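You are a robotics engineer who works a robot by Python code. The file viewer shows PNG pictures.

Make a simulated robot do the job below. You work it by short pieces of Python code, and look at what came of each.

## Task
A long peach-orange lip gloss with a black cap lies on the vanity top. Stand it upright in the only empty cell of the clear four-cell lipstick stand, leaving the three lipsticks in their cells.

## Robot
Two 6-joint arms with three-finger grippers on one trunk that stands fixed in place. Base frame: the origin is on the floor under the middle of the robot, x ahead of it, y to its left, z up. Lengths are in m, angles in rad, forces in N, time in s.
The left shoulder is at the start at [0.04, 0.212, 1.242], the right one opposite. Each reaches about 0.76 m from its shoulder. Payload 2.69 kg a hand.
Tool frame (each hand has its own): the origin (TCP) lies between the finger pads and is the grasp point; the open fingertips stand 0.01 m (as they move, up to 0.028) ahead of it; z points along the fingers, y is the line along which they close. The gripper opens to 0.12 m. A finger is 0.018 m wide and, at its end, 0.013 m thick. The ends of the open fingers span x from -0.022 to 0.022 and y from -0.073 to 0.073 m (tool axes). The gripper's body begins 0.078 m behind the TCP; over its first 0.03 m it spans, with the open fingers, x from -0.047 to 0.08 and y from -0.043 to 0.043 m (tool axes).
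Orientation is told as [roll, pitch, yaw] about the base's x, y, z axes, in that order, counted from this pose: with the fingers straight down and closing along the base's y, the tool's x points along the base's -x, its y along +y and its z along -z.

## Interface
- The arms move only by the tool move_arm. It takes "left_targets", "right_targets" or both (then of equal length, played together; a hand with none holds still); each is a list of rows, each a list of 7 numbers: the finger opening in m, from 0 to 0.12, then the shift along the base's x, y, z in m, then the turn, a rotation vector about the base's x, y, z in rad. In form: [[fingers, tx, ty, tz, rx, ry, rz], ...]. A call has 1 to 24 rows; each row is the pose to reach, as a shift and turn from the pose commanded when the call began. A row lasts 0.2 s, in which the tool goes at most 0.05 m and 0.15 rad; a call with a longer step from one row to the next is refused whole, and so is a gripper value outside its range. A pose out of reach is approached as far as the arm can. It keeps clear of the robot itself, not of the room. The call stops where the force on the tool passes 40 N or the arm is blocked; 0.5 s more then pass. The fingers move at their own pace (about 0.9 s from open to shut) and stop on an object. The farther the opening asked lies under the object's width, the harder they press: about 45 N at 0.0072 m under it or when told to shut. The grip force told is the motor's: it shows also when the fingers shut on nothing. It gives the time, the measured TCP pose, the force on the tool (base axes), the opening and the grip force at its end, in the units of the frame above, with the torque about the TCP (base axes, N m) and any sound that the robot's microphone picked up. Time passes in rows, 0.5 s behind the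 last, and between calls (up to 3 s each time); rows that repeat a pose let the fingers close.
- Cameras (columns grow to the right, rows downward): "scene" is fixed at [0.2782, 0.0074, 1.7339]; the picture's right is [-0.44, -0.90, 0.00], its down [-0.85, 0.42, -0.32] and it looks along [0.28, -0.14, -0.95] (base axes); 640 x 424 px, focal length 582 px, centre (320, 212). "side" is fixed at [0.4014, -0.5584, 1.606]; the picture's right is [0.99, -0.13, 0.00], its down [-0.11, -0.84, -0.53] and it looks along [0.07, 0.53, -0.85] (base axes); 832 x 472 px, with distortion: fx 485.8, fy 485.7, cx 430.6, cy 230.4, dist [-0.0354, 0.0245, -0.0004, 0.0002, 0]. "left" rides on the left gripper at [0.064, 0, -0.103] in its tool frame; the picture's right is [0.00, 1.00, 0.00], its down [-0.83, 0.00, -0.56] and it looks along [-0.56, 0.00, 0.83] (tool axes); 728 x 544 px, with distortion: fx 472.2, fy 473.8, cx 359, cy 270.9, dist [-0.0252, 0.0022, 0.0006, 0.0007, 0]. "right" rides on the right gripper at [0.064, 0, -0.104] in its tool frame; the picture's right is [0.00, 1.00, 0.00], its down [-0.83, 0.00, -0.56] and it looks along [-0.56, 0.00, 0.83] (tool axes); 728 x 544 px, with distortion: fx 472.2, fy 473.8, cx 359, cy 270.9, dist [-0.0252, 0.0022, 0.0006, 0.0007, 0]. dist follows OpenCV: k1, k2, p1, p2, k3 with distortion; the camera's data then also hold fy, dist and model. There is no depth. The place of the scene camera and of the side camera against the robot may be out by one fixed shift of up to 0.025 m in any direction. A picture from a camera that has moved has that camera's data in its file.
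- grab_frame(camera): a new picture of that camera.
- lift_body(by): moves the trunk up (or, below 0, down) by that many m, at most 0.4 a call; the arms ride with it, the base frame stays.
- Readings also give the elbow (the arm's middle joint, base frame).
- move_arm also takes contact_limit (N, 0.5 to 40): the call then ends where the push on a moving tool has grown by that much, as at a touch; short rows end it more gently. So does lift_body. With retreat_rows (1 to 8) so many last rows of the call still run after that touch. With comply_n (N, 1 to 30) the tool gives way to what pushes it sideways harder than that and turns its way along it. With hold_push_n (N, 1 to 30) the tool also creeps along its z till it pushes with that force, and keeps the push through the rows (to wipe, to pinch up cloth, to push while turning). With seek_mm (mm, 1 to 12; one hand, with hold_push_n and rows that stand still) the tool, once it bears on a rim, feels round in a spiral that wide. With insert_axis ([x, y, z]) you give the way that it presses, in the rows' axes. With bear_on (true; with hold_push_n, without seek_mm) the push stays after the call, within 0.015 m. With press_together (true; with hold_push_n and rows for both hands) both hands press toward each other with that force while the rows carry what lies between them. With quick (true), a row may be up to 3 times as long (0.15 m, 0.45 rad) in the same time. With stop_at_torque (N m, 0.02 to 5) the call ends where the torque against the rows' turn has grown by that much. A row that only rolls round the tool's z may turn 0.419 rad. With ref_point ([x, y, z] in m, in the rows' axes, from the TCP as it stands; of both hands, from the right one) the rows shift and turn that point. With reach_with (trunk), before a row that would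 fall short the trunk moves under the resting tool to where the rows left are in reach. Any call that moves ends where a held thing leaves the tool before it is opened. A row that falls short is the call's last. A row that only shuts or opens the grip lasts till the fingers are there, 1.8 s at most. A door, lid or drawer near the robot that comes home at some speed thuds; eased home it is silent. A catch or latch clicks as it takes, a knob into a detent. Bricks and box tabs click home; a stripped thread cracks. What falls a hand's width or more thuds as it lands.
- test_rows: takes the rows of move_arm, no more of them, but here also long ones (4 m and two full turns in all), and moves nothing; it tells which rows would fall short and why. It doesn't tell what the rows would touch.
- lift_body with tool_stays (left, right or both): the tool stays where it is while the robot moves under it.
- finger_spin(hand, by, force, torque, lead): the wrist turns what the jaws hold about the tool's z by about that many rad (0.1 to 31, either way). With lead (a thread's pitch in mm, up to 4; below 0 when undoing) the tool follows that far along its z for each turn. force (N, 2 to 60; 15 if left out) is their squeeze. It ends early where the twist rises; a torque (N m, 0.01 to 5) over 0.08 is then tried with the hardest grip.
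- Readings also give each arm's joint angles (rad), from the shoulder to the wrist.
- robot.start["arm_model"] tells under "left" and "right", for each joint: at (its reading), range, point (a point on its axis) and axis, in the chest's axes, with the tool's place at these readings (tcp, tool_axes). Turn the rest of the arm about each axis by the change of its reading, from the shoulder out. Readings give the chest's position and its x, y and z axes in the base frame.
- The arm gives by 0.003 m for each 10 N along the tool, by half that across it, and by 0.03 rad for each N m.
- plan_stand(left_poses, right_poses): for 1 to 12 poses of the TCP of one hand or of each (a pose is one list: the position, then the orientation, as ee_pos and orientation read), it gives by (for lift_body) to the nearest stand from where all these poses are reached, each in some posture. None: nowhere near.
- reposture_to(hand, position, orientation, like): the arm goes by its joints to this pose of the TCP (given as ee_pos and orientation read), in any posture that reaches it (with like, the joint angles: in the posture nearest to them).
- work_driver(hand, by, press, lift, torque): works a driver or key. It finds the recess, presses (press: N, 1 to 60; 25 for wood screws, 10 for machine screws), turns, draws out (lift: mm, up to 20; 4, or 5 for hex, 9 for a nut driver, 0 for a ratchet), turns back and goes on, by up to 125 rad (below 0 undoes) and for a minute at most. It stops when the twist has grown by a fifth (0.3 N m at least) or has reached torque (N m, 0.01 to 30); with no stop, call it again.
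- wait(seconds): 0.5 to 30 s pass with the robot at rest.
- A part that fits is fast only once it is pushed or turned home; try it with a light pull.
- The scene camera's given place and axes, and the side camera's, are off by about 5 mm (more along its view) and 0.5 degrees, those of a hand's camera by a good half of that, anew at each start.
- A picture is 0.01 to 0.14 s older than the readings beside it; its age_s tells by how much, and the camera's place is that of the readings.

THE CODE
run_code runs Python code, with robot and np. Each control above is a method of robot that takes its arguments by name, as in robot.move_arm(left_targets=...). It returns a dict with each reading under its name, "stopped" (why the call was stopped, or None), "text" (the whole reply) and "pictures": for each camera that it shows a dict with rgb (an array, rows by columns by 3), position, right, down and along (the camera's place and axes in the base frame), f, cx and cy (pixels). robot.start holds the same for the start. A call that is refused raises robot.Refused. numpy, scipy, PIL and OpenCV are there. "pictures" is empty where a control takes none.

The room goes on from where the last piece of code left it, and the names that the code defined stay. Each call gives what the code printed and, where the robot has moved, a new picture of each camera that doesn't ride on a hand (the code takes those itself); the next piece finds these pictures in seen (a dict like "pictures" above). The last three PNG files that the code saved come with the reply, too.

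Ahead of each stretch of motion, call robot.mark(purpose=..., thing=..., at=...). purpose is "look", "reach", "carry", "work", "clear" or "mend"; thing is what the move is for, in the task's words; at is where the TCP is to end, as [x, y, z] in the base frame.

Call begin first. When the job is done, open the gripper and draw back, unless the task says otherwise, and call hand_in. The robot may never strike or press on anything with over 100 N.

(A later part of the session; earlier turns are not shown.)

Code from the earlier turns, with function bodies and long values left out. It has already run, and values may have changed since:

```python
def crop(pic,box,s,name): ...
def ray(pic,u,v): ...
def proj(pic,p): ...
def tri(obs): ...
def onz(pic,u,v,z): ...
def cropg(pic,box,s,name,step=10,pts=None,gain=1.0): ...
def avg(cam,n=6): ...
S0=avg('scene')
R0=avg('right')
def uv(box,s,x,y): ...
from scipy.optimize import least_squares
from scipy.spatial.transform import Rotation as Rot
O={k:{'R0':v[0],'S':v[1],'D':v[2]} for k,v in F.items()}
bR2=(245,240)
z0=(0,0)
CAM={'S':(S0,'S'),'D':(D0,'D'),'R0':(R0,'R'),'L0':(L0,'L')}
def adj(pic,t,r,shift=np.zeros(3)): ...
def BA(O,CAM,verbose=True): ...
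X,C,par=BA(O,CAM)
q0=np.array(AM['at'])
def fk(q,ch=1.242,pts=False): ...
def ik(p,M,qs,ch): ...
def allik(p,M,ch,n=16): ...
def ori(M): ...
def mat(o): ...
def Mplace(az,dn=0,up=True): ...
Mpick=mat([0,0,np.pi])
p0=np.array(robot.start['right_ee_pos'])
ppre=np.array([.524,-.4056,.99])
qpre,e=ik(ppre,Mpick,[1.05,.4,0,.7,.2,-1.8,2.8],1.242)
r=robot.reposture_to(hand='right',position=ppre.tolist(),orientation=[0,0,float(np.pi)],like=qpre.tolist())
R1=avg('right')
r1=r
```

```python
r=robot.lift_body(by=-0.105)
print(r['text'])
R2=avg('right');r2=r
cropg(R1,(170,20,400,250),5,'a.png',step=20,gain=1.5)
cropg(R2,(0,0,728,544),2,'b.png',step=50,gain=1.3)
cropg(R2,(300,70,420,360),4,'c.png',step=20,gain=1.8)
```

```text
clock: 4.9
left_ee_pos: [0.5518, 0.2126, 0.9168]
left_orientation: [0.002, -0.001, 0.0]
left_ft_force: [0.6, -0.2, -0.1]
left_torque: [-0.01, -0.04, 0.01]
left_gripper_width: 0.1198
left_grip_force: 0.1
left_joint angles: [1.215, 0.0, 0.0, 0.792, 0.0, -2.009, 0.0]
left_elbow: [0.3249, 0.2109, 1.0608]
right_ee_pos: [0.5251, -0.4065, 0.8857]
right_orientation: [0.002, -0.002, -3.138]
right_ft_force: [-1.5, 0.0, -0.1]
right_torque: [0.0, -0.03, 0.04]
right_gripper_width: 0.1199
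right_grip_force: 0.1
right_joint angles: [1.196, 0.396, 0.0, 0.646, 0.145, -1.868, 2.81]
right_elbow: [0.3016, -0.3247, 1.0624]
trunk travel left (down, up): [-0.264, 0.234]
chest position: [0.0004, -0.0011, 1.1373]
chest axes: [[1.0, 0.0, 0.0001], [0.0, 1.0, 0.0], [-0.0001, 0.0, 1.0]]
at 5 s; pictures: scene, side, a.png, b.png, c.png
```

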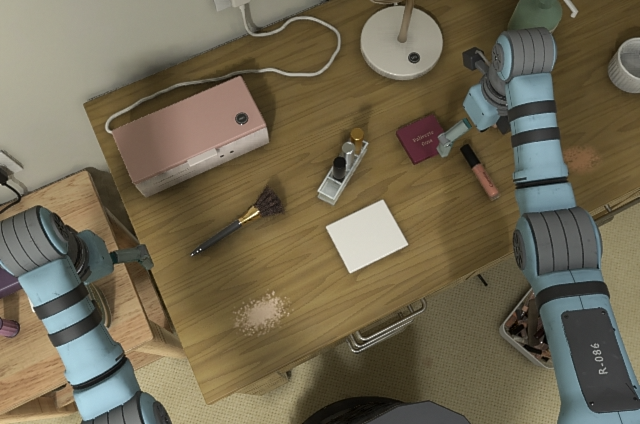

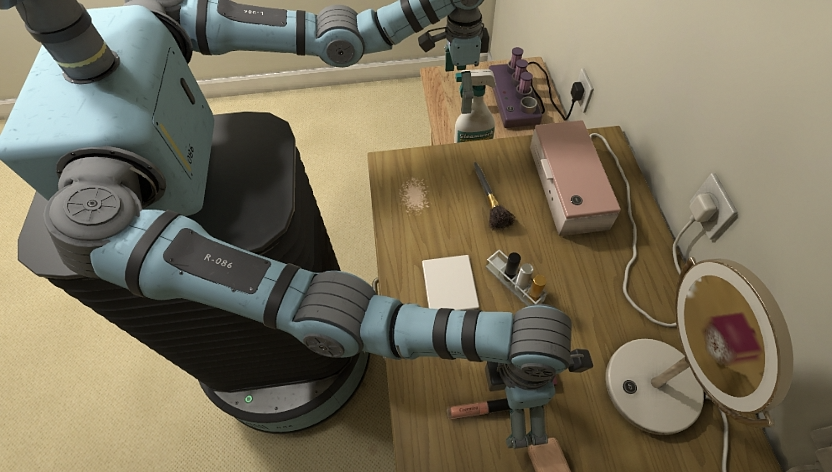

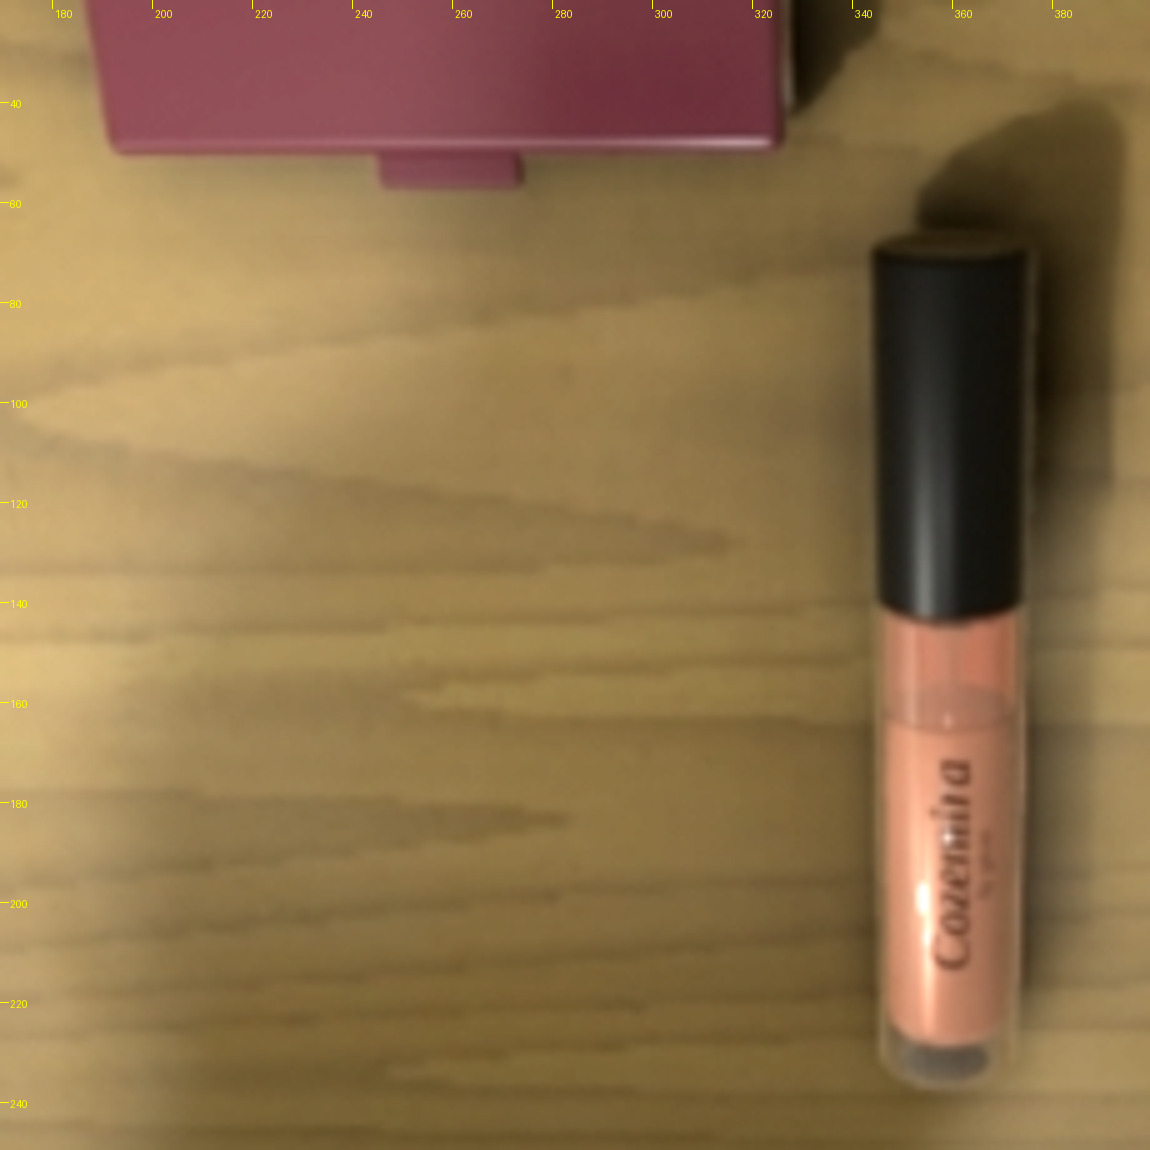

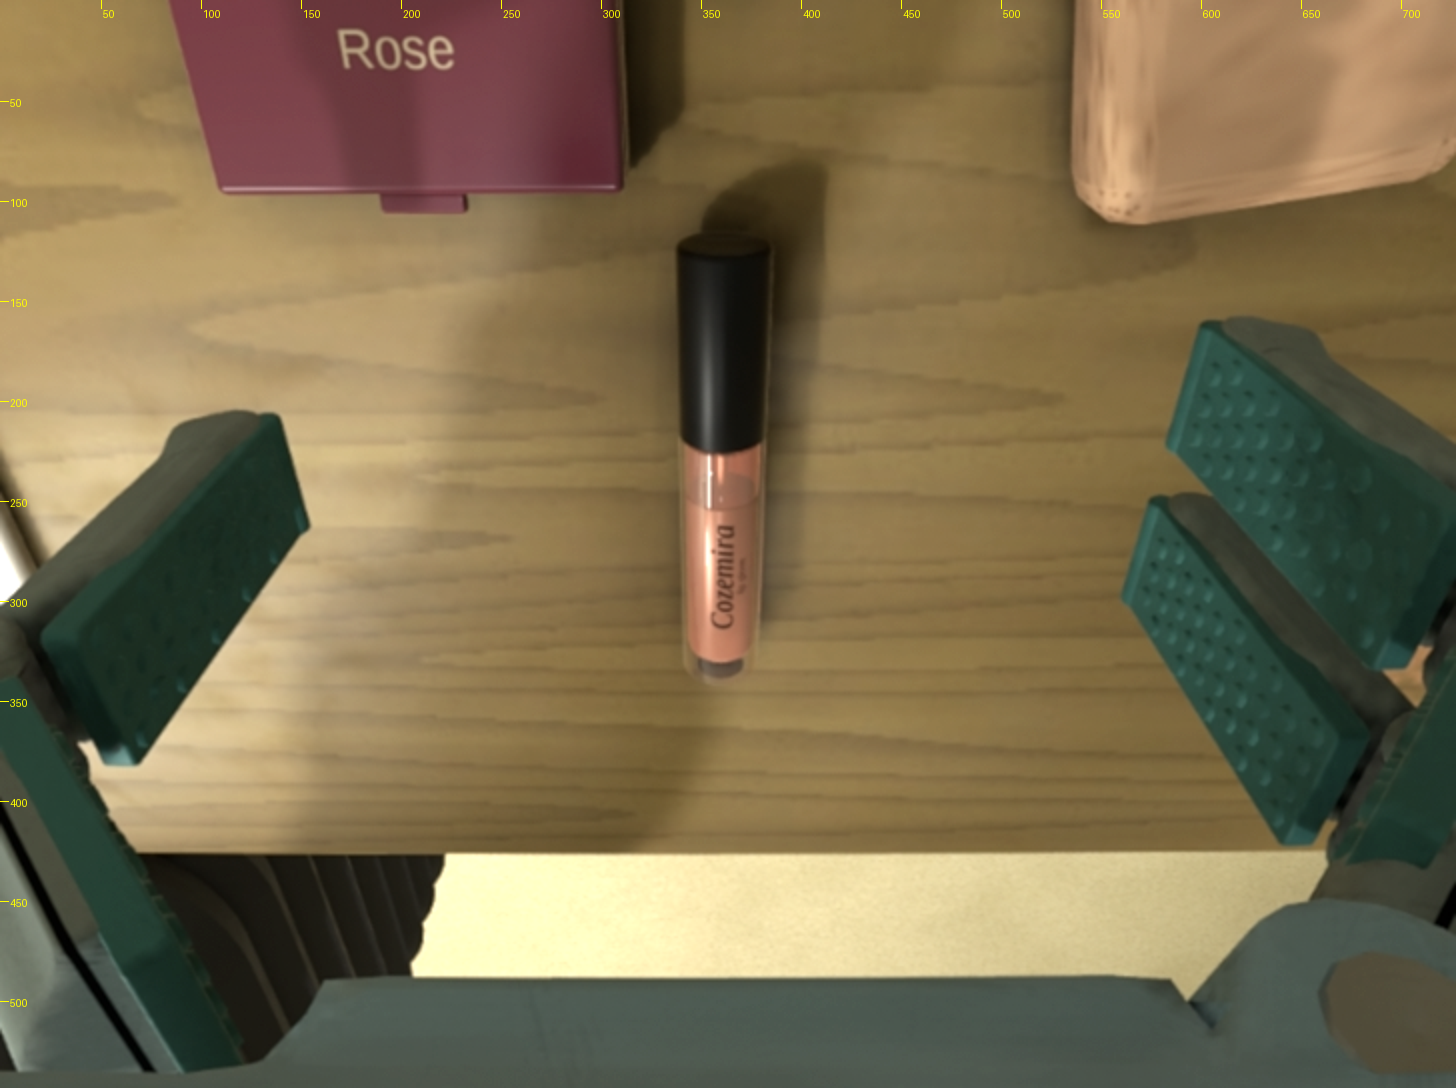

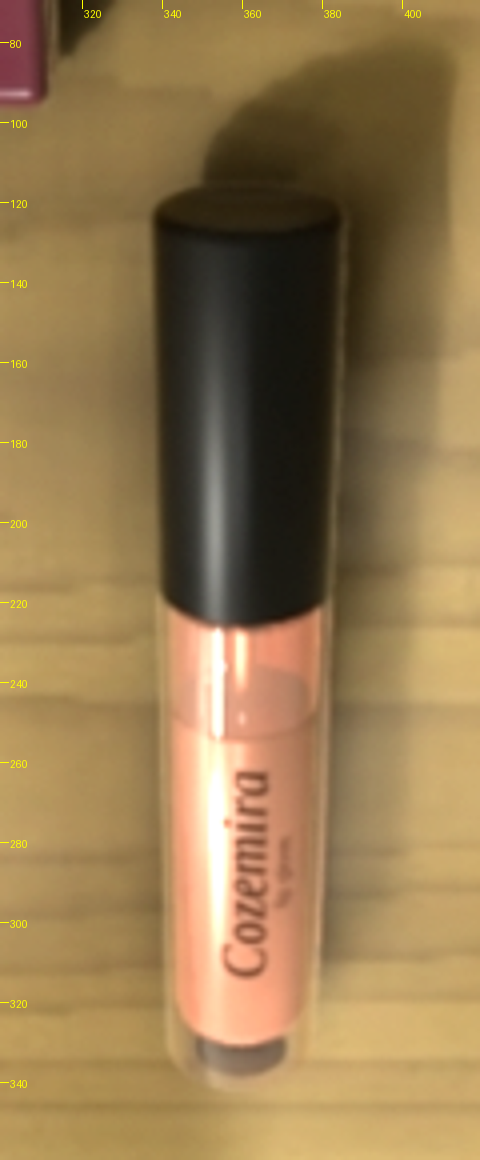

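```python
def BA(O,CAM,verbose=True,extra=None,show=None):
    names=list(O); ids=['S','D','R','L']; hp=[c for c,(p,g) in CAM.items() if g in 'RL']; n0=27+6*len(hp)
    X0=np.array([X[n] if n in X else tri([(CAM[c][0],*u) for c,u in O[n].items()])[0] for n in names])
    def cams(x):
        out={}
        for c,(p,g) in CAM.items():
            v=x[6*ids.index(g):][:6]
            if c in hp: v=v+x[27+6*hp.index(c):][:6]
            out[c]=adj(p,v[:3],v[3:],x[24:27] if g in 'SD' else np.zeros(3))
        return out
    per={c:([i for i,n in enumerate(names) if c in O[n]],np.array([O[n][c] for n in names if c in O[n]])) for c in CAM}
    def res(x):
        Cc=cams(x);Xx=x[n0:].reshape(-1,3);r=[]
        for c,(ii,u) in per.items():
            if ii: r+=list(((proj(Cc[c],Xx[ii])-u)/0.6).ravel())
        for i,g in enumerate(ids):
            k=1 if g in 'SD' else .55
            r+=list(x[6*i:6*i+3]/(k*np.array([.003,.003,.006])))+list(x[6*i+3:6*i+6]/(k*.006))
        r+=list(x[24:27]/.013)
        r+=list((x[27:n0].reshape(-1,6)/np.array([.0005]*3+[.0015]*3)).ravel())
        if extra: r+=list(extra(dict(zip(names,Xx))))
        return np.array(r)
    s=least_squares(res,np.r_[np.zeros(n0),X0.ravel()],loss='soft_l1',f_scale=2,x_scale=.001)
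    cov=np.linalg.inv(s.jac.T@s.jac);sd=np.sqrt(np.diag(cov))
    Xx=dict(zip(names,s.x[n0:].reshape(-1,3)));Cc=cams(s.x)
    if verbose:
        print(np.round(s.x[:24].reshape(4,6),4),s.x[24:27].round(4));print(s.x[27:n0].reshape(-1,6).round(4))
        for i,n in enumerate(names):
            if show is None or n in show: print(n,Xx[n].round(4),sd[n0+3*i:n0+3+3*i].round(4),{c:np.round(proj(Cc[c],Xx[n])[0]-u,1).tolist() for c,u in O[n].items()})
    return Xx,Cc,s.x[:27]
CAM['R1']=(R1,'R');CAM['R2']=(R2,'R')
b1=(170,20);b2=(300,70)
O['gtop']['R1']=uv(b1,5,951,246);O['gtop']['R2']=uv(b2,4,248,211)
O['gbot']['R1']=uv(b1,5,948,1056);O['gbot']['R2']=uv(b2,4,238,1045)
O['c1']['R1']=uv(b1,5,112,153);O['c1']['R2']=uv(z0,2,220,193)
O['c2']['R1']=uv(b1,5,783,152);O['c2']['R2']=uv(z0,2,623,191)
O['w2']['R1']=uv(z0,2,154,215)
O['tab1']={'R0':uv(bR2,6,683,742),'R1':uv(b1,5,381,189),'R2':uv(z0,2,383,212)}
O['tab2']={'R0':uv(bR2,6,578,742),'R1':uv(b1,5,522,189),'R2':uv(z0,2,467,212)}
X,C,par=BA(O,CAM)
# finger tips in the tool frame (open)
def toolcam(pic,rd,cal=True):
    q=adj(pic,par[12:15],par[15:18]) if cal else dict(pic)
    M=mat(rd['right_orientation']);p=np.array(rd['right_ee_pos'])
    q=dict(q);q['position']=M.T@(q['position']-p)
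    for k in ('right','down','along'): q[k]=M.T@q[k]
    return q
def ony(pic,u,v,y):
    o,w=ray(pic,u,v);return o+w*(y-o[1])/w[1]
for pic,rd in ((R0,robot.start),(R1,r1),(R2,r2)):
    T=toolcam(pic,rd,False);print(T['position'].round(4),T['along'].round(4),T['right'].round(4))
T=toolcam(R2,r2)
for (x,y,yy) in [(279,416,-.06),(311,526,-.06),(1203,322,.06),(1166,445,.06),(1151,497,.06),(1121,599,.06)]:
    print(ony(T,*uv(z0,2,x,y),yy).round(4))
```

```text
[[-0.0003  0.0008 -0.0003 -0.0007 -0.0013  0.0027]
 [-0.0001  0.0004 -0.0021 -0.0044 -0.0023  0.004 ]
 [ 0.0001 -0.0003 -0.0018  0.0018  0.      0.0011]
 [ 0.0001 -0.0003  0.0002  0.0005  0.0018 -0.0005]] [-0.0157 -0.0009  0.0011]
[[-0.     -0.0001  0.0001  0.0001 -0.0003  0.0006]
 [ 0.     -0.      0.      0.0001  0.0004 -0.0001]
 [ 0.     -0.0004 -0.0001  0.0008 -0.      0.0002]
 [ 0.      0.0004 -0.     -0.0005  0.0003 -0.0006]]
A [ 0.5427 -0.1548  0.8295] [0.0012 0.0011 0.0025] {'R0': [-0.1, -0.0], 'S': [0.0, 0.0], 'D': [-0.0, -0.3]}
B [ 0.5671 -0.1382  0.8288] [0.0012 0.0011 0.0025] {'R0': [-0.3, 0.0], 'S': [-0.1, 0.1], 'D': [-0.2, -0.5]}
C [ 0.6071 -0.2514  0.8305] [0.0013 0.0009 0.0025] {'R0': [0.0, 0.0], 'S': [-0.0, -0.0], 'D': [-0.0, 0.0]}
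gold [ 0.6112 -0.2308  0.8774] [0.0013 0.0009 0.0024] {'R0': [-0.1, -0.0], 'S': [0.1, 0.1], 'D': [0.1, -0.2]}
silver [ 0.5951 -0.2067  0.8777] [0.0013 0.001  0.0024] {'R0': [0.0, -0.0], 'S': [0.2, 0.2], 'D': [0.3, -0.1]}
black [ 0.5792 -0.1825  0.8768] [0.0012 0.001  0.0024] {'R0': [0.1, -0.0], 'S': [0.1, -0.0], 'D': [0.1, 0.2]}
Abot [ 0.5415 -0.154   0.7976] [0.0012 0.0011 0.0026] {'R0': [0.0, 0.3], 'S': [-0.3, 0.5], 'D': [-0.1, 0.7]}
gbot [ 0.4301 -0.4058  0.807 ] [0.0006 0.0005 0.0023] {'R0': [0.4, -0.2], 'S': [-0.0, -0.6], 'D': [0.2, -0.3], 'R1': [-0.2, 0.2], 'R2': [0.4, -0.1]}
gtop [ 0.5356 -0.4057  0.8072] [0.0007 0.0006 0.0024] {'R0': [0.1, 0.2], 'S': [-0.1, 0.1], 'D': [-0.3, 0.1], 'R1': [-0.0, 0.2], 'R2': [0.1, -0.2]}
c1 [ 0.5463 -0.3131  0.8119] [0.0007 0.0007 0.0023] {'R0': [0.3, 0.0], 'S': [-0.1, -0.5], 'D': [-0.5, -0.1], 'R1': [0.3, 0.1], 'R2': [-0.1, -0.1]}
c2 [ 0.5466 -0.387   0.8117] [0.0007 0.0006 0.0024] {'R0': [-0.5, -0.1], 'S': [0.1, 0.3], 'D': [0.2, -0.1], 'R1': [-0.1, -0.5], 'R2': [-0.1, 0.3]}
c3 [ 0.6126 -0.3867  0.8122] [0.0013 0.0008 0.0027] {'R0': [0.2, 0.0], 'S': [0.2, 0.1], 'D': [0.1, 0.1]}
c4 [ 0.6128 -0.3126  0.8116] [0.0013 0.0008 0.0026] {'R0': [0.1, -0.2], 'S': [0.2, -0.5], 'D': [-0.1, -0.2]}
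w1 [ 0.4255 -0.2338  0.8002] [0.0009 0.0009 0.0027] {'R0': [0.0, 0.3], 'S': [-0.1, 0.6], 'D': [0.0, 0.4]}
w2 [ 0.5135 -0.2337  0.8031] [0.0008 0.0008 0.0024] {'R0': [0.1, -0.2], 'S': [-0.1, -0.7], 'D': [-0.0, -0.0], 'R1': [0.1, 0.1]}
btn [ 0.7248 -0.4098  0.8176] [0.0017 0.0011 0.0028] {'R0': [0.1, 0.2], 'S': [-0.1, 0.5], 'D': [0.1, 0.3]}
brush [0.571  0.0959 0.7963] [0.0015 0.0016 0.003 ] {'L0': [0.1, -0.4], 'S': [-0.1, -0.8], 'D': [0.4, -0.2]}
ferr [ 5.818e-01 -2.000e-04  8.097e-01] [0.0015 0.0015 0.0027] {'L0': [0.1, 0.3], 'S': [0.7, 0.1], 'D': [-0.6, -0.2]}
tcorner [0.9226 0.1634 0.7904] [0.0034 0.0022 0.0036] {'L0': [0.2, 0.1], 'S': [0.3, -0.4], 'D': [-0.5, 0.1]}
lid1 [0.6988 0.1273 0.8586] [0.0021 0.0017 0.003 ] {'L0': [-0.3, 0.3], 'S': [-1.1, 1.1], 'D': [0.1, 1.2]}
lid2 [0.8029 0.1263 0.8622] [0.0025 0.0018 0.0029] {'L0': [-0.1, -0.2], 'S': [0.1, -0.0], 'D': [0.4, -0.6]}
tab1 [ 0.5423 -0.3419  0.8101] [0.0007 0.0006 0.0024] {'R0': [-0.4, -0.2], 'R1': [-0.0, -0.2], 'R2': [-0.2, 0.1]}
tab2 [ 0.5424 -0.3577  0.8103] [0.0007 0.0006 0.0024] {'R0': [-0.1, -0.1], 'R1': [-0.0, -0.2], 'R2': [-0.0, 0.1]}
[ 0.0635 -0.0013 -0.1033] [-0.5549  0.0051  0.8319] [ 0.0071  1.     -0.0013]
[ 0.0629 -0.0013 -0.1035] [-0.5559  0.0025  0.8312] [ 0.0045  1.     -0.    ]
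[ 0.0629 -0.0024 -0.1027] [-0.5558  0.0028  0.8313] [5.1e-03 1.0e+00 1.0e-04]
[ 0.0092 -0.06    0.0081]
[-0.0082 -0.06    0.0086]
[0.0213 0.06   0.0116]
[0.0035 0.06   0.0118]
[-0.0049  0.06    0.0117]
[-0.023   0.06    0.0116]
at 5 s; pictures: none, as the robot has not moved
```

```python
d=np.array([.003,-.0001,-.053])
ts=[.12,.35,.62,.85,1.0]
rows=[[.032,*(d*t),0,0,0] for t in ts]
rows=np.array(rows).tolist()
t=robot.test_rows(right_targets=rows)['text'];print(t)
if 'short' not in t or 'no ' in t.lower()[:6]:
    robot.mark(purpose='reach',thing='peach-orange lip gloss',at=[.527,-.4057,.83])
    r=robot.move_arm(right_targets=rows);print(r['text'])
    R3=avg('right');r3=r
    cropg(R3,(230,90,490,420),4,'a.png',step=20,gain=1.6)
```

```text
every row is in reach
clock: 6.4
left_ee_pos: [0.5529, 0.2113, 0.915]
left_orientation: [0.002, -0.001, 0.0]
left_ft_force: [-0.7, 0.0, 0.2]
left_torque: [0.02, -0.01, 0.0]
left_gripper_width: 0.1198
left_grip_force: 0.1
left_joint angles: [1.213, 0.0, 0.0, 0.796, 0.0, -2.009, 0.0]
left_elbow: [0.3236, 0.213, 1.0616]
right_ee_pos: [0.5275, -0.4044, 0.833]
right_orientation: [0.004, 0.001, -3.139]
right_ft_force: [-0.2, -0.4, 0.0]
right_torque: [0.01, 0.01, 0.0]
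right_gripper_width: 0.0326
right_grip_force: 0.1
right_joint angles: [1.171, 0.38, 0.0, 0.478, 0.143, -1.67, 2.8]
right_elbow: [0.3008, -0.3188, 1.0572]
right joints allow a turn about the tool's z of: [0.175, -5.76]
trunk travel left (down, up): [-0.264, 0.234]
chest position: [0.0008, -0.0012, 1.1373]
chest axes: [[1.0, 0.0, -0.0003], [0.0, 1.0, 0.0001], [0.0003, -0.0001, 1.0]]
at 6 s; pictures: scene, side, a.png
```

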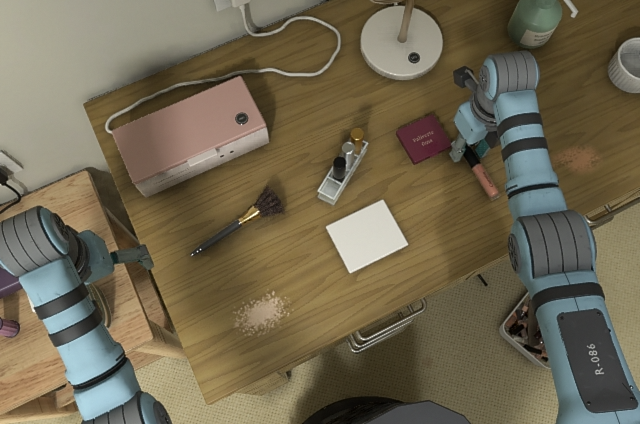

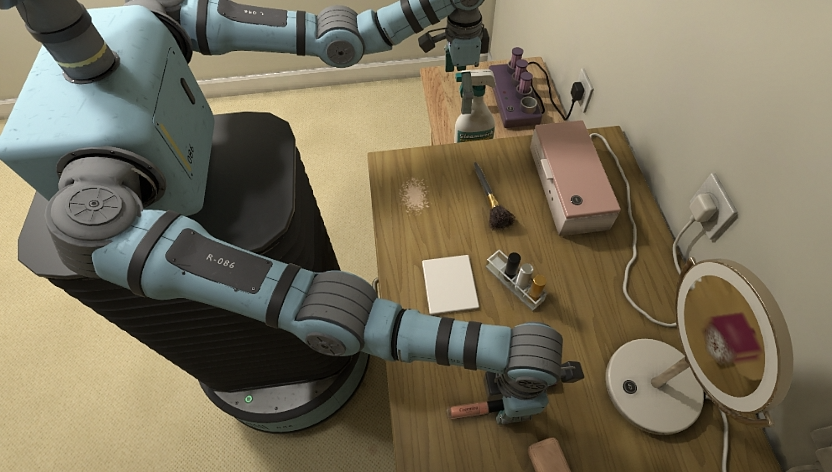

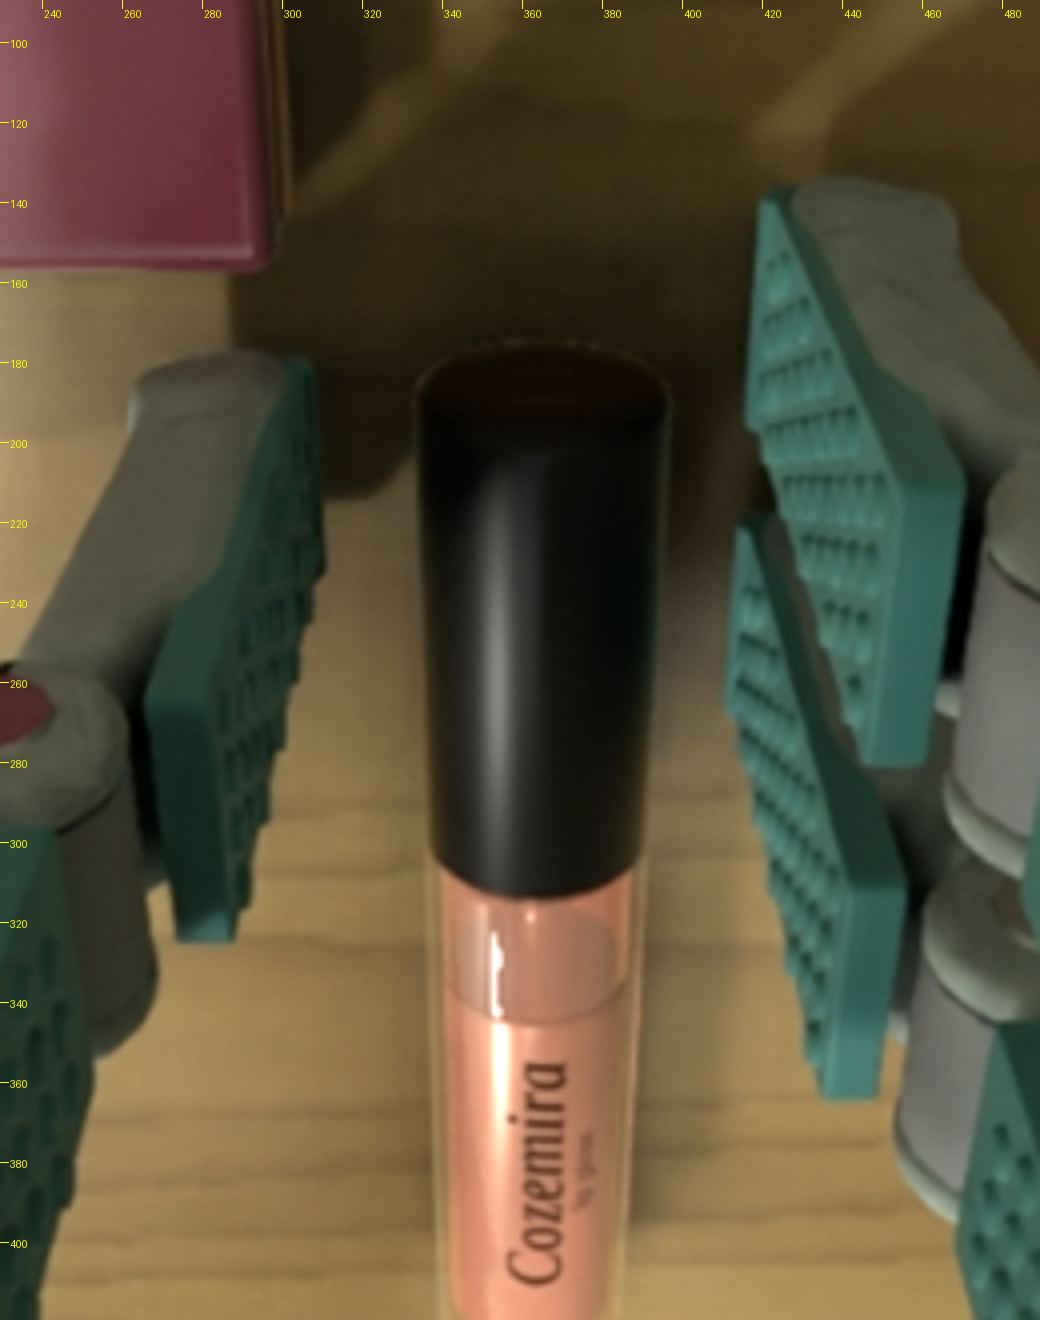

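```python
b3=(230,90)
def onx(pic,u,v,x):
    o,w=ray(pic,u,v);return o+w*(x-o[0])/w[0]
CAM['R3']=(R3,'R')
O['gtop']['R3']=uv(b3,4,543,398);O['c2']['R3']=uv(b3,4,272,270)
X,C,par=BA(O,CAM,show=['gtop','gbot','c2','Abot'])
T=toolcam(R3,r3);print(T['position'])
for x,y,xx in [(311,362,.009),(326,570,-.009),(760,194,.022),(744,425,.004),(736,522,-.004),(725,712,-.022)]:
    print(onx(T,*uv(b3,4,x,y),xx).round(4))
M=mat(r3['right_orientation']);print('gtop in tool',M.T@(X['gtop']-r3['right_ee_pos']))
print('cap dia',np.linalg.norm(onz(C['R3'],*uv(b3,4,419,410),.807)-onz(C['R3'],*uv(b3,4,667,410),.807)))
```

```text
[[-0.0001  0.0007 -0.0003 -0.0007 -0.0013  0.0027]
 [-0.0001  0.0003 -0.0017 -0.0044 -0.0021  0.0041]
 [-0.0001 -0.0003 -0.0018  0.001   0.0002  0.0011]
 [-0.0001 -0.0003  0.0001  0.0005  0.0014 -0.0005]] [-0.0158 -0.0011  0.0011]
[[-0.     -0.0001  0.0001  0.0001 -0.0003  0.0004]
 [-0.     -0.      0.      0.0001  0.0003 -0.0001]
 [ 0.0001 -0.0003 -0.0001  0.0006  0.0002  0.0004]
 [ 0.0002  0.0007 -0.     -0.0008  0.0005 -0.0005]
 [-0.0003 -0.0003  0.      0.0004 -0.0004 -0.0001]]
Abot [ 0.5414 -0.1544  0.7981] [0.0012 0.0011 0.0025] {'R0': [0.0, 0.3], 'S': [-0.2, 0.4], 'D': [-0.1, 0.7]}
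gbot [ 0.43   -0.4058  0.8076] [0.0006 0.0005 0.0022] {'R0': [0.4, -0.2], 'S': [-0.1, -0.6], 'D': [0.1, -0.3], 'R1': [-0.2, 0.2], 'R2': [0.4, -0.1]}
gtop [ 0.5354 -0.4058  0.8081] [0.0007 0.0006 0.0023] {'R0': [0.0, 0.3], 'S': [-0.0, 0.1], 'D': [-0.3, 0.1], 'R1': [0.1, 0.4], 'R2': [0.3, 0.1], 'R3': [-0.2, -0.3]}
c2 [ 0.5464 -0.387   0.8122] [0.0007 0.0006 0.0023] {'R0': [-0.4, -0.2], 'S': [0.1, 0.4], 'D': [0.2, -0.1], 'R1': [-0.2, -0.6], 'R2': [-0.2, 0.1], 'R3': [0.1, 0.2]}
[ 0.06467506 -0.00035655 -0.10421551]
[ 0.009  -0.0156  0.0276]
[-0.009  -0.0154  0.0283]
[0.022  0.0169 0.0272]
[0.004  0.0171 0.0278]
[-0.004   0.017   0.0273]
[-0.022   0.0173  0.0277]
gtop in tool [0.00783084 0.0012786  0.02494111]
cap dia 0.01849256008428005
at 6 s; pictures: none, as the robot has not moved
```

```python
d=[-.001,-.0004,-.0033]
r=robot.move_arm(right_targets=[[.028,*d,0,0,0],[.0135,*d,0,0,0]]);print(r['text'])
R4=avg('right');r4=r
cropg(R4,(230,100,490,480),3,'a.png',step=20,gain=1.6)
```

```text
clock: 7.8
left_ee_pos: [0.5529, 0.2114, 0.915]
left_orientation: [0.002, -0.001, 0.0]
left_ft_force: [1.0, 0.3, 0.8]
left_torque: [-0.02, 0.04, 0.01]
left_gripper_width: 0.1198
left_grip_force: 0.0
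left_joint angles: [1.211, 0.0, 0.0, 0.796, 0.0, -2.009, 0.0]
left_elbow: [0.3236, 0.213, 1.0616]
right_ee_pos: [0.5261, -0.4068, 0.8287]
right_orientation: [0.004, -0.001, -3.139]
right_ft_force: [-0.2, 0.2, 1.8]
right_torque: [-0.04, 0.02, 0.03]
right_gripper_width: 0.0188
right_grip_force: 21.7
right_joint angles: [1.175, 0.382, 0.0, 0.452, 0.141, -1.651, 2.794]
right_elbow: [0.2998, -0.3221, 1.0532]
right joints allow a turn about the tool's z of: [0.175, -5.76]
trunk travel left (down, up): [-0.264, 0.234]
chest position: [0.0007, -0.0011, 1.1373]
chest axes: [[1.0, 0.0, -0.0002], [0.0, 1.0, 0.0], [0.0002, 0.0, 1.0]]
at 8 s; pictures: scene, side, a.png
```

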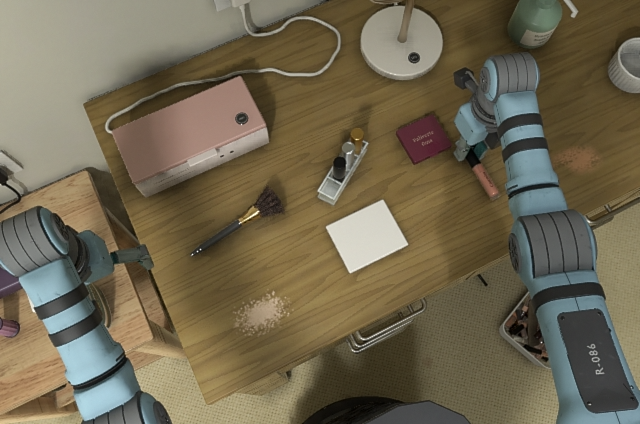

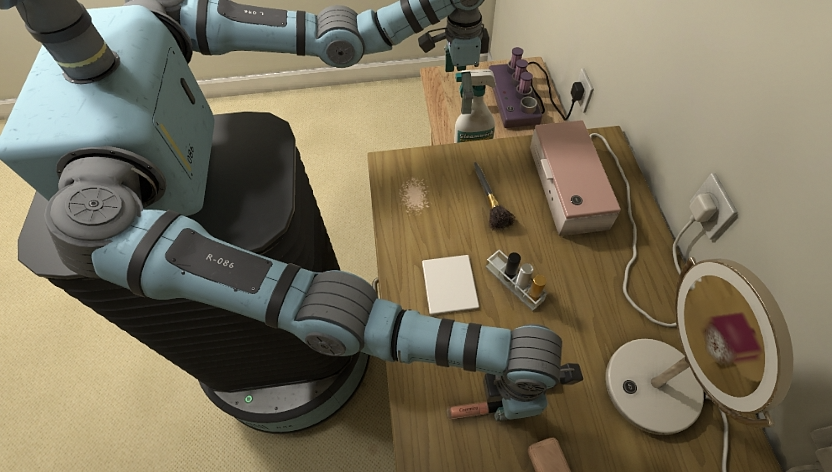

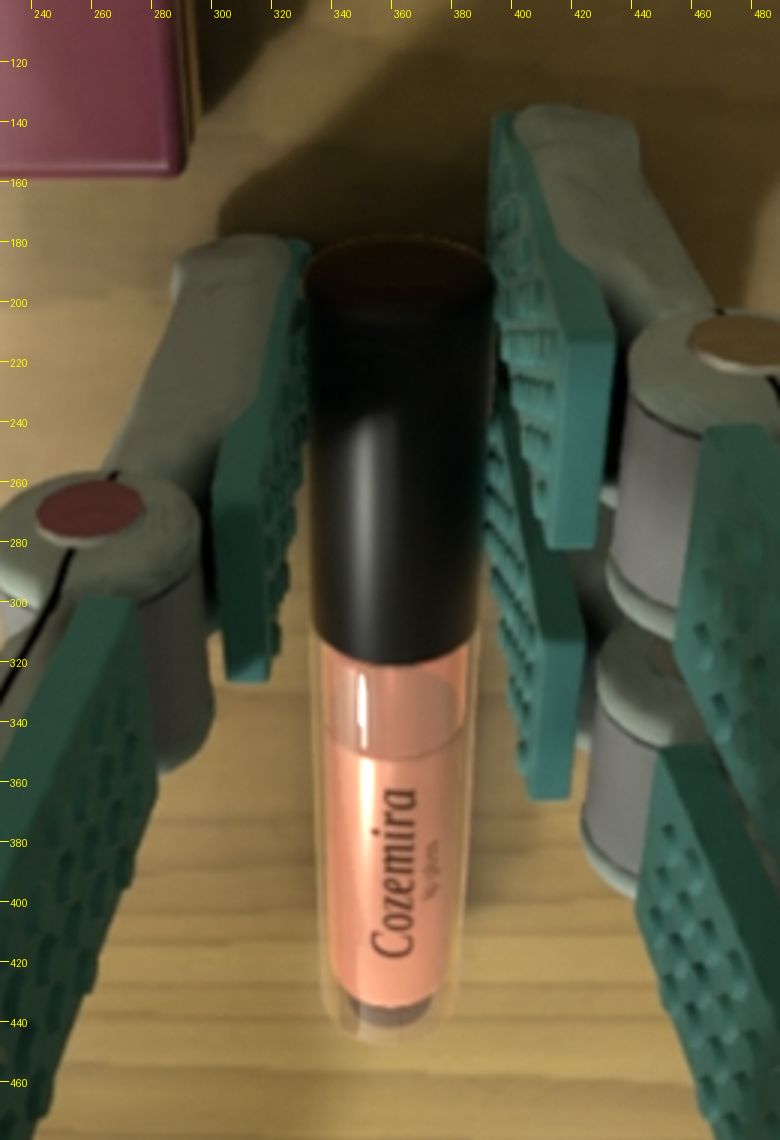

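```python
ax=(X['C']-X['A'])[:2];Lst=np.linalg.norm(ax);ax/=Lst
cell=(X['A']+X['B'])[:2]/2+ax*Lst/8;print('cell',cell,'black rel',X['black'][:2]-cell)
pc=np.array([.526,-.4061,.8287]);Mc=Mpick.copy()   # commanded pose
gb=np.array([-.0962,0,.0213]);gt=np.array([.0093,0,.0213])
azf=np.radians(6);Mf=Mplace(azf)
pf=np.r_[cell,.856]-Mf@gb-.010*Mf[:,2]
def ss(t): t=np.clip(t,0,1);return t*t*(3-2*t)
def bez(P,t):
    P=[np.array(p,float) for p in P]
    while len(P)>1: P=[a+(b-a)*t for a,b in zip(P[:-1],P[1:])]
    return P[0]
N=20;rows=[];q=np.array(r4['right_joint angles'])
ctrl=[pc,pc+[-.005,0,.16],np.array([.49,-.25,1.02]),pf+[-.045,0,.03],pf]
for i in range(1,N+1):
    t=i/N;s=.5*t+.5*ss(t)
    p=bez(ctrl,s);k=ss((t-.05)/.9)
    Rr=Rot.from_euler('z',azf*k+np.radians(8)*np.sin(np.pi*k))*Rot.from_euler('y',-np.pi/2*k)
    M=Rr.as_matrix()@Mc
    q,e=ik(p,M,q,1.1373)
    rows.append([.0135,*(p-pc),*Rr.as_rotvec()])
    print(i,p.round(3),'bot',(p+M@gb).round(3),q.round(2),round(e,4),fk(q,1.1373,1)[2][3].round(2))
rows=np.array(rows).tolist()
print(robot.test_rows(right_targets=rows)['text'])
pe=np.r_[cell,.800]-Mf@gb
print(robot.test_rows(right_targets=rows+[[.0135,*map(float,pe-pc),*rows[-1][4:]],[.0135,*map(float,pe-pc-.03*Mf[:,2]+[0,0,.02]),*rows[-1][4:]],[.0135,*map(float,pe-pc-.08*Mf[:,2]+[0,-.03,.10]),*rows[-1][4:]]])['text'])
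print(ik(pe,Mf,q,1.1373))
```

```text
cell [ 0.56274334 -0.15888896] black rel [ 0.0162087  -0.02387494]
1 [ 0.525 -0.405  0.846] bot [ 0.429 -0.405  0.825] [ 1.15  0.39  0.    0.57  0.16 -1.75  2.81] 0.0 [ 0.3  -0.32  1.05]
2 [ 0.524 -0.402  0.867] bot [ 0.428 -0.403  0.844] [ 1.13  0.4   0.    0.7   0.18 -1.84  2.83] 0.0 [ 0.3  -0.33  1.05]
3 [ 0.522 -0.397  0.888] bot [ 0.428 -0.398  0.861] [ 1.08  0.41  0.    0.88  0.22 -1.94  2.85] 0.0 [ 0.29 -0.33  1.04]
4 [ 0.52  -0.388  0.909] bot [ 0.427 -0.391  0.877] [ 1.04  0.42  0.    1.06  0.28 -2.01  2.88] 0.0016 [ 0.29 -0.33  1.03]
5 [ 0.517 -0.375  0.929] bot [ 0.427 -0.381  0.889] [ 0.98  0.44  0.    1.21  0.38 -2.01  2.92] 0.0129 [ 0.28 -0.34  1.01]
6 [ 0.514 -0.358  0.947] bot [ 0.429 -0.367  0.898] [ 0.9   0.48  0.    1.44  0.51 -2.01  3.  ] 0.0165 [ 0.26 -0.35  1.  ]
7 [ 0.511 -0.339  0.961] bot [ 0.431 -0.349  0.904] [ 0.87  0.48  0.    1.57  0.55 -2.01  3.  ] 0.0187 [ 0.26 -0.35  0.99]
8 [ 0.507 -0.317  0.973] bot [ 0.436 -0.329  0.906] [ 0.84  0.45  0.    1.7   0.55 -2.01  3.  ] 0.0254 [ 0.26 -0.34  0.98]
9 [ 0.504 -0.294  0.982] bot [ 0.442 -0.306  0.906] [ 0.79  0.38  0.    1.85  0.47 -2.01  3.  ] 0.0339 [ 0.25 -0.32  0.97]
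10 [ 0.502 -0.271  0.987] bot [ 0.45  -0.281  0.903] [ 0.71  0.25  0.    2.04  0.3  -2.    3.  ] 0.0394 [ 0.25 -0.29  0.94]
11 [ 0.5   -0.249  0.989] bot [ 0.459 -0.257  0.899] [ 0.6   0.15  0.    2.19  0.18 -1.89  3.  ] 0.0391 [ 0.23 -0.26  0.91]
12 [ 0.5   -0.228  0.988] bot [ 0.47  -0.234  0.894] [ 0.47  0.08  0.    2.28  0.13 -1.72  3.  ] 0.0339 [ 0.2  -0.23  0.89]
13 [ 0.501 -0.21   0.985] bot [ 0.483 -0.214  0.888] [ 0.35  0.02  0.    2.32  0.11 -1.51  3.  ] 0.0258 [ 0.17 -0.22  0.87]
14 [ 0.503 -0.195  0.981] bot [ 0.495 -0.196  0.883] [ 0.24 -0.01  0.    2.31  0.12 -1.28  3.  ] 0.0161 [ 0.14 -0.21  0.86]
15 [ 0.506 -0.183  0.976] bot [ 0.508 -0.183  0.877] [ 0.17 -0.03  0.    2.27  0.14 -1.07  3.  ] 0.0058 [ 0.12 -0.21  0.85]
16 [ 0.511 -0.174  0.97 ] bot [ 0.521 -0.173  0.872] [ 0.12 -0.06  0.    2.22  0.15 -0.9   2.98] 0.0 [ 0.1  -0.19  0.85]
17 [ 0.516 -0.168  0.965] bot [ 0.532 -0.166  0.868] [ 0.09 -0.1   0.    2.16  0.15 -0.75  2.92] 0.0 [ 0.09 -0.18  0.85]
18 [ 0.521 -0.164  0.96 ] bot [ 0.541 -0.162  0.864] [ 0.08 -0.13  0.    2.11  0.16 -0.64  2.89] 0.0 [ 0.09 -0.18  0.85]
19 [ 0.527 -0.163  0.956] bot [ 0.548 -0.16   0.859] [ 0.08 -0.13  0.    2.06  0.17 -0.59  2.87] 0.0 [ 0.09 -0.17  0.85]
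20 [ 0.532 -0.162  0.952] bot [ 0.553 -0.16   0.856] [ 0.09 -0.13  0.    2.04  0.17 -0.58  2.87] 0.0 [ 0.09 -0.17  0.85]
right hand would fall short: row 5, 6, 7, 8, 9, 10, 11, 12, 13, 14, 15, 16, 17, 18, 19, 20 (row 5: joint 5 at its end (1 is at the shoulder); short by 0.025 m and 0.087 rad; another posture of the arm reaches the last pose; with reach_with the robot looks for a place from which the rows are in reach)
right hand would fall short: row 5, 6, 7, 8, 9, 10, 11, 12, 13, 14, 15, 16, 17, 18, 19, 20, 21, 22, 23 (row 5: joint 5 at its end (1 is at the shoulder); short by 0.025 m and 0.087 rad; the last pose is in reach with the trunk moved by 0.1 m; with reach_with the robot looks for a place from which the rows are in reach)
(array([ 0.06286704, -0.10939042,  0.        ,  1.82470083,  0.29373261,
       -0.34173211,  2.75427349]), np.float64(3.66557792558559e-13))
at 8 s; pictures: scene, side
```

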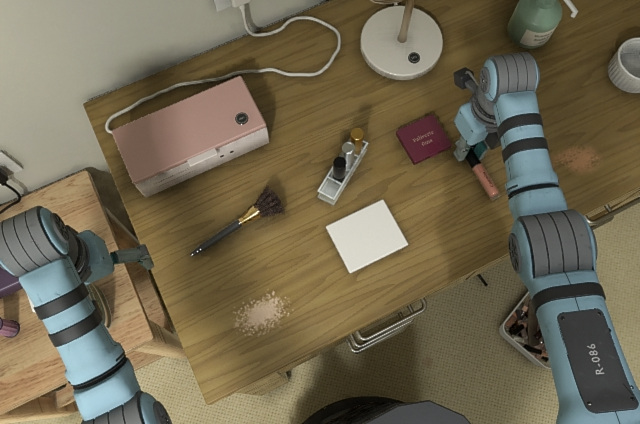

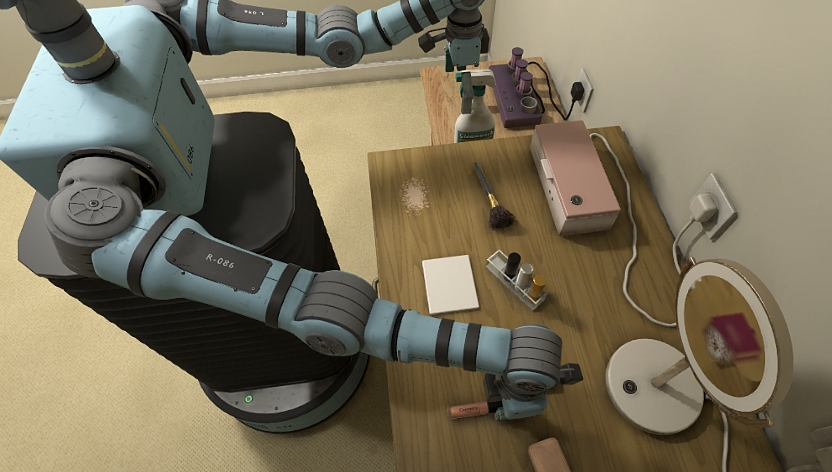

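```python
ch=1.1373
qa,_=ik(pc,Mc,r4['right_joint angles'],ch)
def plan(azd,verbose=False,N=18):
    Mf=Mplace(np.radians(azd));pf=np.r_[cell,.856]-Mf@gb-.010*Mf[:,2]
    qb,e=ik(pf,Mf,[.09,-.1,0,2.0,.3,-.55,2.8],ch)
    rows=[];q=qa
    for i in range(1,N+1):
        t=i/N;k=ss((t-.04)/.96)
        p,M=fk(qa+(qb-qa)*k,ch)
        s=.6*t+.4*ss(t)
        p=bez([pc,pc+[-.003,0,.09],[.53,-.30,.965],pf+[-.02,0,.012],pf],s)
        Rr=Rot.from_matrix(M@Mc.T);M=Rr.as_matrix()@Mc
        q,e=ik(p,M,q,ch)
        rows.append([.0135,*(p-pc),*Rr.as_rotvec()])
        if verbose: print(i,p.round(3),'bot',(p+M@gb).round(3),q.round(2),round(e,4),fk(q,ch,1)[2][3].round(2))
    return np.array(rows).tolist(),pf,Mf
for azd in (4,7,10,13,16):
    rows,pf,Mf=plan(azd,azd==7)
    pe=np.r_[cell,.800]-Mf@gb
    ex=[[.0135,*map(float,p-pc),*rows[-1][4:]] for p in (pe+[0,0,.035],pe,pe-.012*Mf[:,2]+[0,0,.02],pe-.03*Mf[:,2]+[0,0,.07],pe-.05*Mf[:,2]+[0,-.03,.11])]
    print(azd,robot.test_rows(right_targets=rows+ex)['text'])
```

```text
4 right hand would fall short: row 10, 11, 12, 23 (row 10: joint 6 at its end (1 is at the shoulder); short by 0.008 m and 0.052 rad; the last pose is in reach with the trunk moved by 0.1 m; with reach_with the robot looks for a place from which the rows are in reach)
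1 [ 0.526 -0.405  0.842] bot [ 0.429 -0.405  0.82 ] [ 1.15  0.39  0.    0.56  0.16 -1.73  2.81] 0.0 [ 0.3  -0.32  1.05]
2 [ 0.525 -0.402  0.856] bot [ 0.43  -0.403  0.833] [ 1.1   0.39  0.    0.71  0.18 -1.81  2.83] 0.0 [ 0.3  -0.32  1.04]
3 [ 0.525 -0.396  0.871] bot [ 0.431 -0.4    0.843] [ 1.04  0.39  0.    0.9   0.2  -1.89  2.85] 0.0 [ 0.29 -0.32  1.02]
4 [ 0.525 -0.387  0.886] bot [ 0.433 -0.394  0.852] [ 0.97  0.39  0.    1.1   0.23 -1.95  2.87] 0.0 [ 0.28 -0.32  1.01]
5 [ 0.525 -0.373  0.9  ] bot [ 0.436 -0.385  0.859] [ 0.91  0.39  0.    1.29  0.26 -1.98  2.89] 0.0 [ 0.27 -0.32  0.99]
6 [ 0.525 -0.357  0.914] bot [ 0.442 -0.372  0.863] [ 0.84  0.39  0.    1.48  0.3  -1.99  2.92] 0.0 [ 0.26 -0.32  0.98]
7 [ 0.524 -0.337  0.926] bot [ 0.449 -0.356  0.866] [ 0.77  0.38  0.    1.65  0.33 -1.96  2.96] 0.0 [ 0.25 -0.32  0.96]
8 [ 0.524 -0.314  0.936] bot [ 0.457 -0.337  0.867] [ 0.7   0.37  0.    1.81  0.36 -1.91  2.99] 0.0 [ 0.24 -0.32  0.95]
9 [ 0.524 -0.29   0.944] bot [ 0.467 -0.314  0.866] [ 0.62  0.34  0.    1.94  0.35 -1.83  3.  ] 0.0037 [ 0.22 -0.31  0.93]
10 [ 0.523 -0.266  0.95 ] bot [ 0.479 -0.288  0.865] [ 0.54  0.29  0.    2.05  0.32 -1.71  3.  ] 0.0072 [ 0.21 -0.3   0.91]
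11 [ 0.523 -0.242  0.954] bot [ 0.49  -0.262  0.863] [ 0.44  0.23  0.    2.13  0.28 -1.57  3.  ] 0.0081 [ 0.19 -0.28  0.89]
12 [ 0.522 -0.221  0.957] bot [ 0.502 -0.236  0.862] [ 0.35  0.17  0.    2.18  0.24 -1.39  3.  ] 0.006 [ 0.17 -0.26  0.88]
13 [ 0.523 -0.202  0.958] bot [ 0.513 -0.213  0.86 ] [ 0.26  0.11  0.    2.19  0.22 -1.2   3.  ] 0.0013 [ 0.14 -0.25  0.86]
14 [ 0.523 -0.186  0.958] bot [ 0.524 -0.193  0.86 ] [ 0.19  0.04  0.    2.17  0.19 -1.02  2.97] 0.0 [ 0.12 -0.22  0.85]
15 [ 0.525 -0.175  0.957] bot [ 0.534 -0.178  0.859] [ 0.14 -0.03  0.    2.14  0.18 -0.85  2.93] 0.0 [ 0.11 -0.2   0.85]
16 [ 0.527 -0.168  0.956] bot [ 0.542 -0.167  0.858] [ 0.11 -0.08  0.    2.1   0.19 -0.71  2.89] 0.0 [ 0.1  -0.19  0.85]
17 [ 0.529 -0.164  0.954] bot [ 0.549 -0.162  0.857] [ 0.09 -0.1   0.    2.06  0.2  -0.62  2.87] 0.0 [ 0.1  -0.18  0.85]
18 [ 0.532 -0.163  0.952] bot [ 0.553 -0.16   0.856] [ 0.09 -0.11  0.    2.03  0.2  -0.58  2.86] 0.0 [ 0.1  -0.18  0.85]
7 right hand would fall short: row 10, 11, 12, 13, 14, 15, 23 (row 10: joint 6 at its end (1 is at the shoulder); short by 0.025 m and 0.14 rad; the last pose is in reach with the trunk moved by 0.1 m; with reach_with the robot looks for a place from which the rows are in reach)
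10 right hand would fall short: row 9, 10, 11, 12, 13, 14, 15, 16, 17, 18, 23 (row 9: joint 6 at its end (1 is at the shoulder); short by 0.008 m and 0.052 rad; the last pose is in reach with the trunk moved by 0.05 m; with reach_with the robot looks for a place from which the rows are in reach)
13 right hand would fall short: row 9, 10, 11, 12, 13, 14, 15, 16, 17, 18, 19, 20, 21, 22, 23 (row 9: joint 6 at its end (1 is at the shoulder); short by 0.022 m and 0.122 rad; another posture of the arm reaches the last pose; with reach_with the robot looks for a place from which the rows are in reach)
16 right hand would fall short: row 9, 10, 11, 12, 13, 14, 15, 16, 17, 18, 19, 20, 21, 22, 23 (row 9: joint 6 at its end (1 is at the shoulder); short by 0.025 m and 0.14 rad; another posture of the arm reaches the last pose; with reach_with the robot looks for a place from which the rows are in reach)
at 8 s; pictures: scene, side
```

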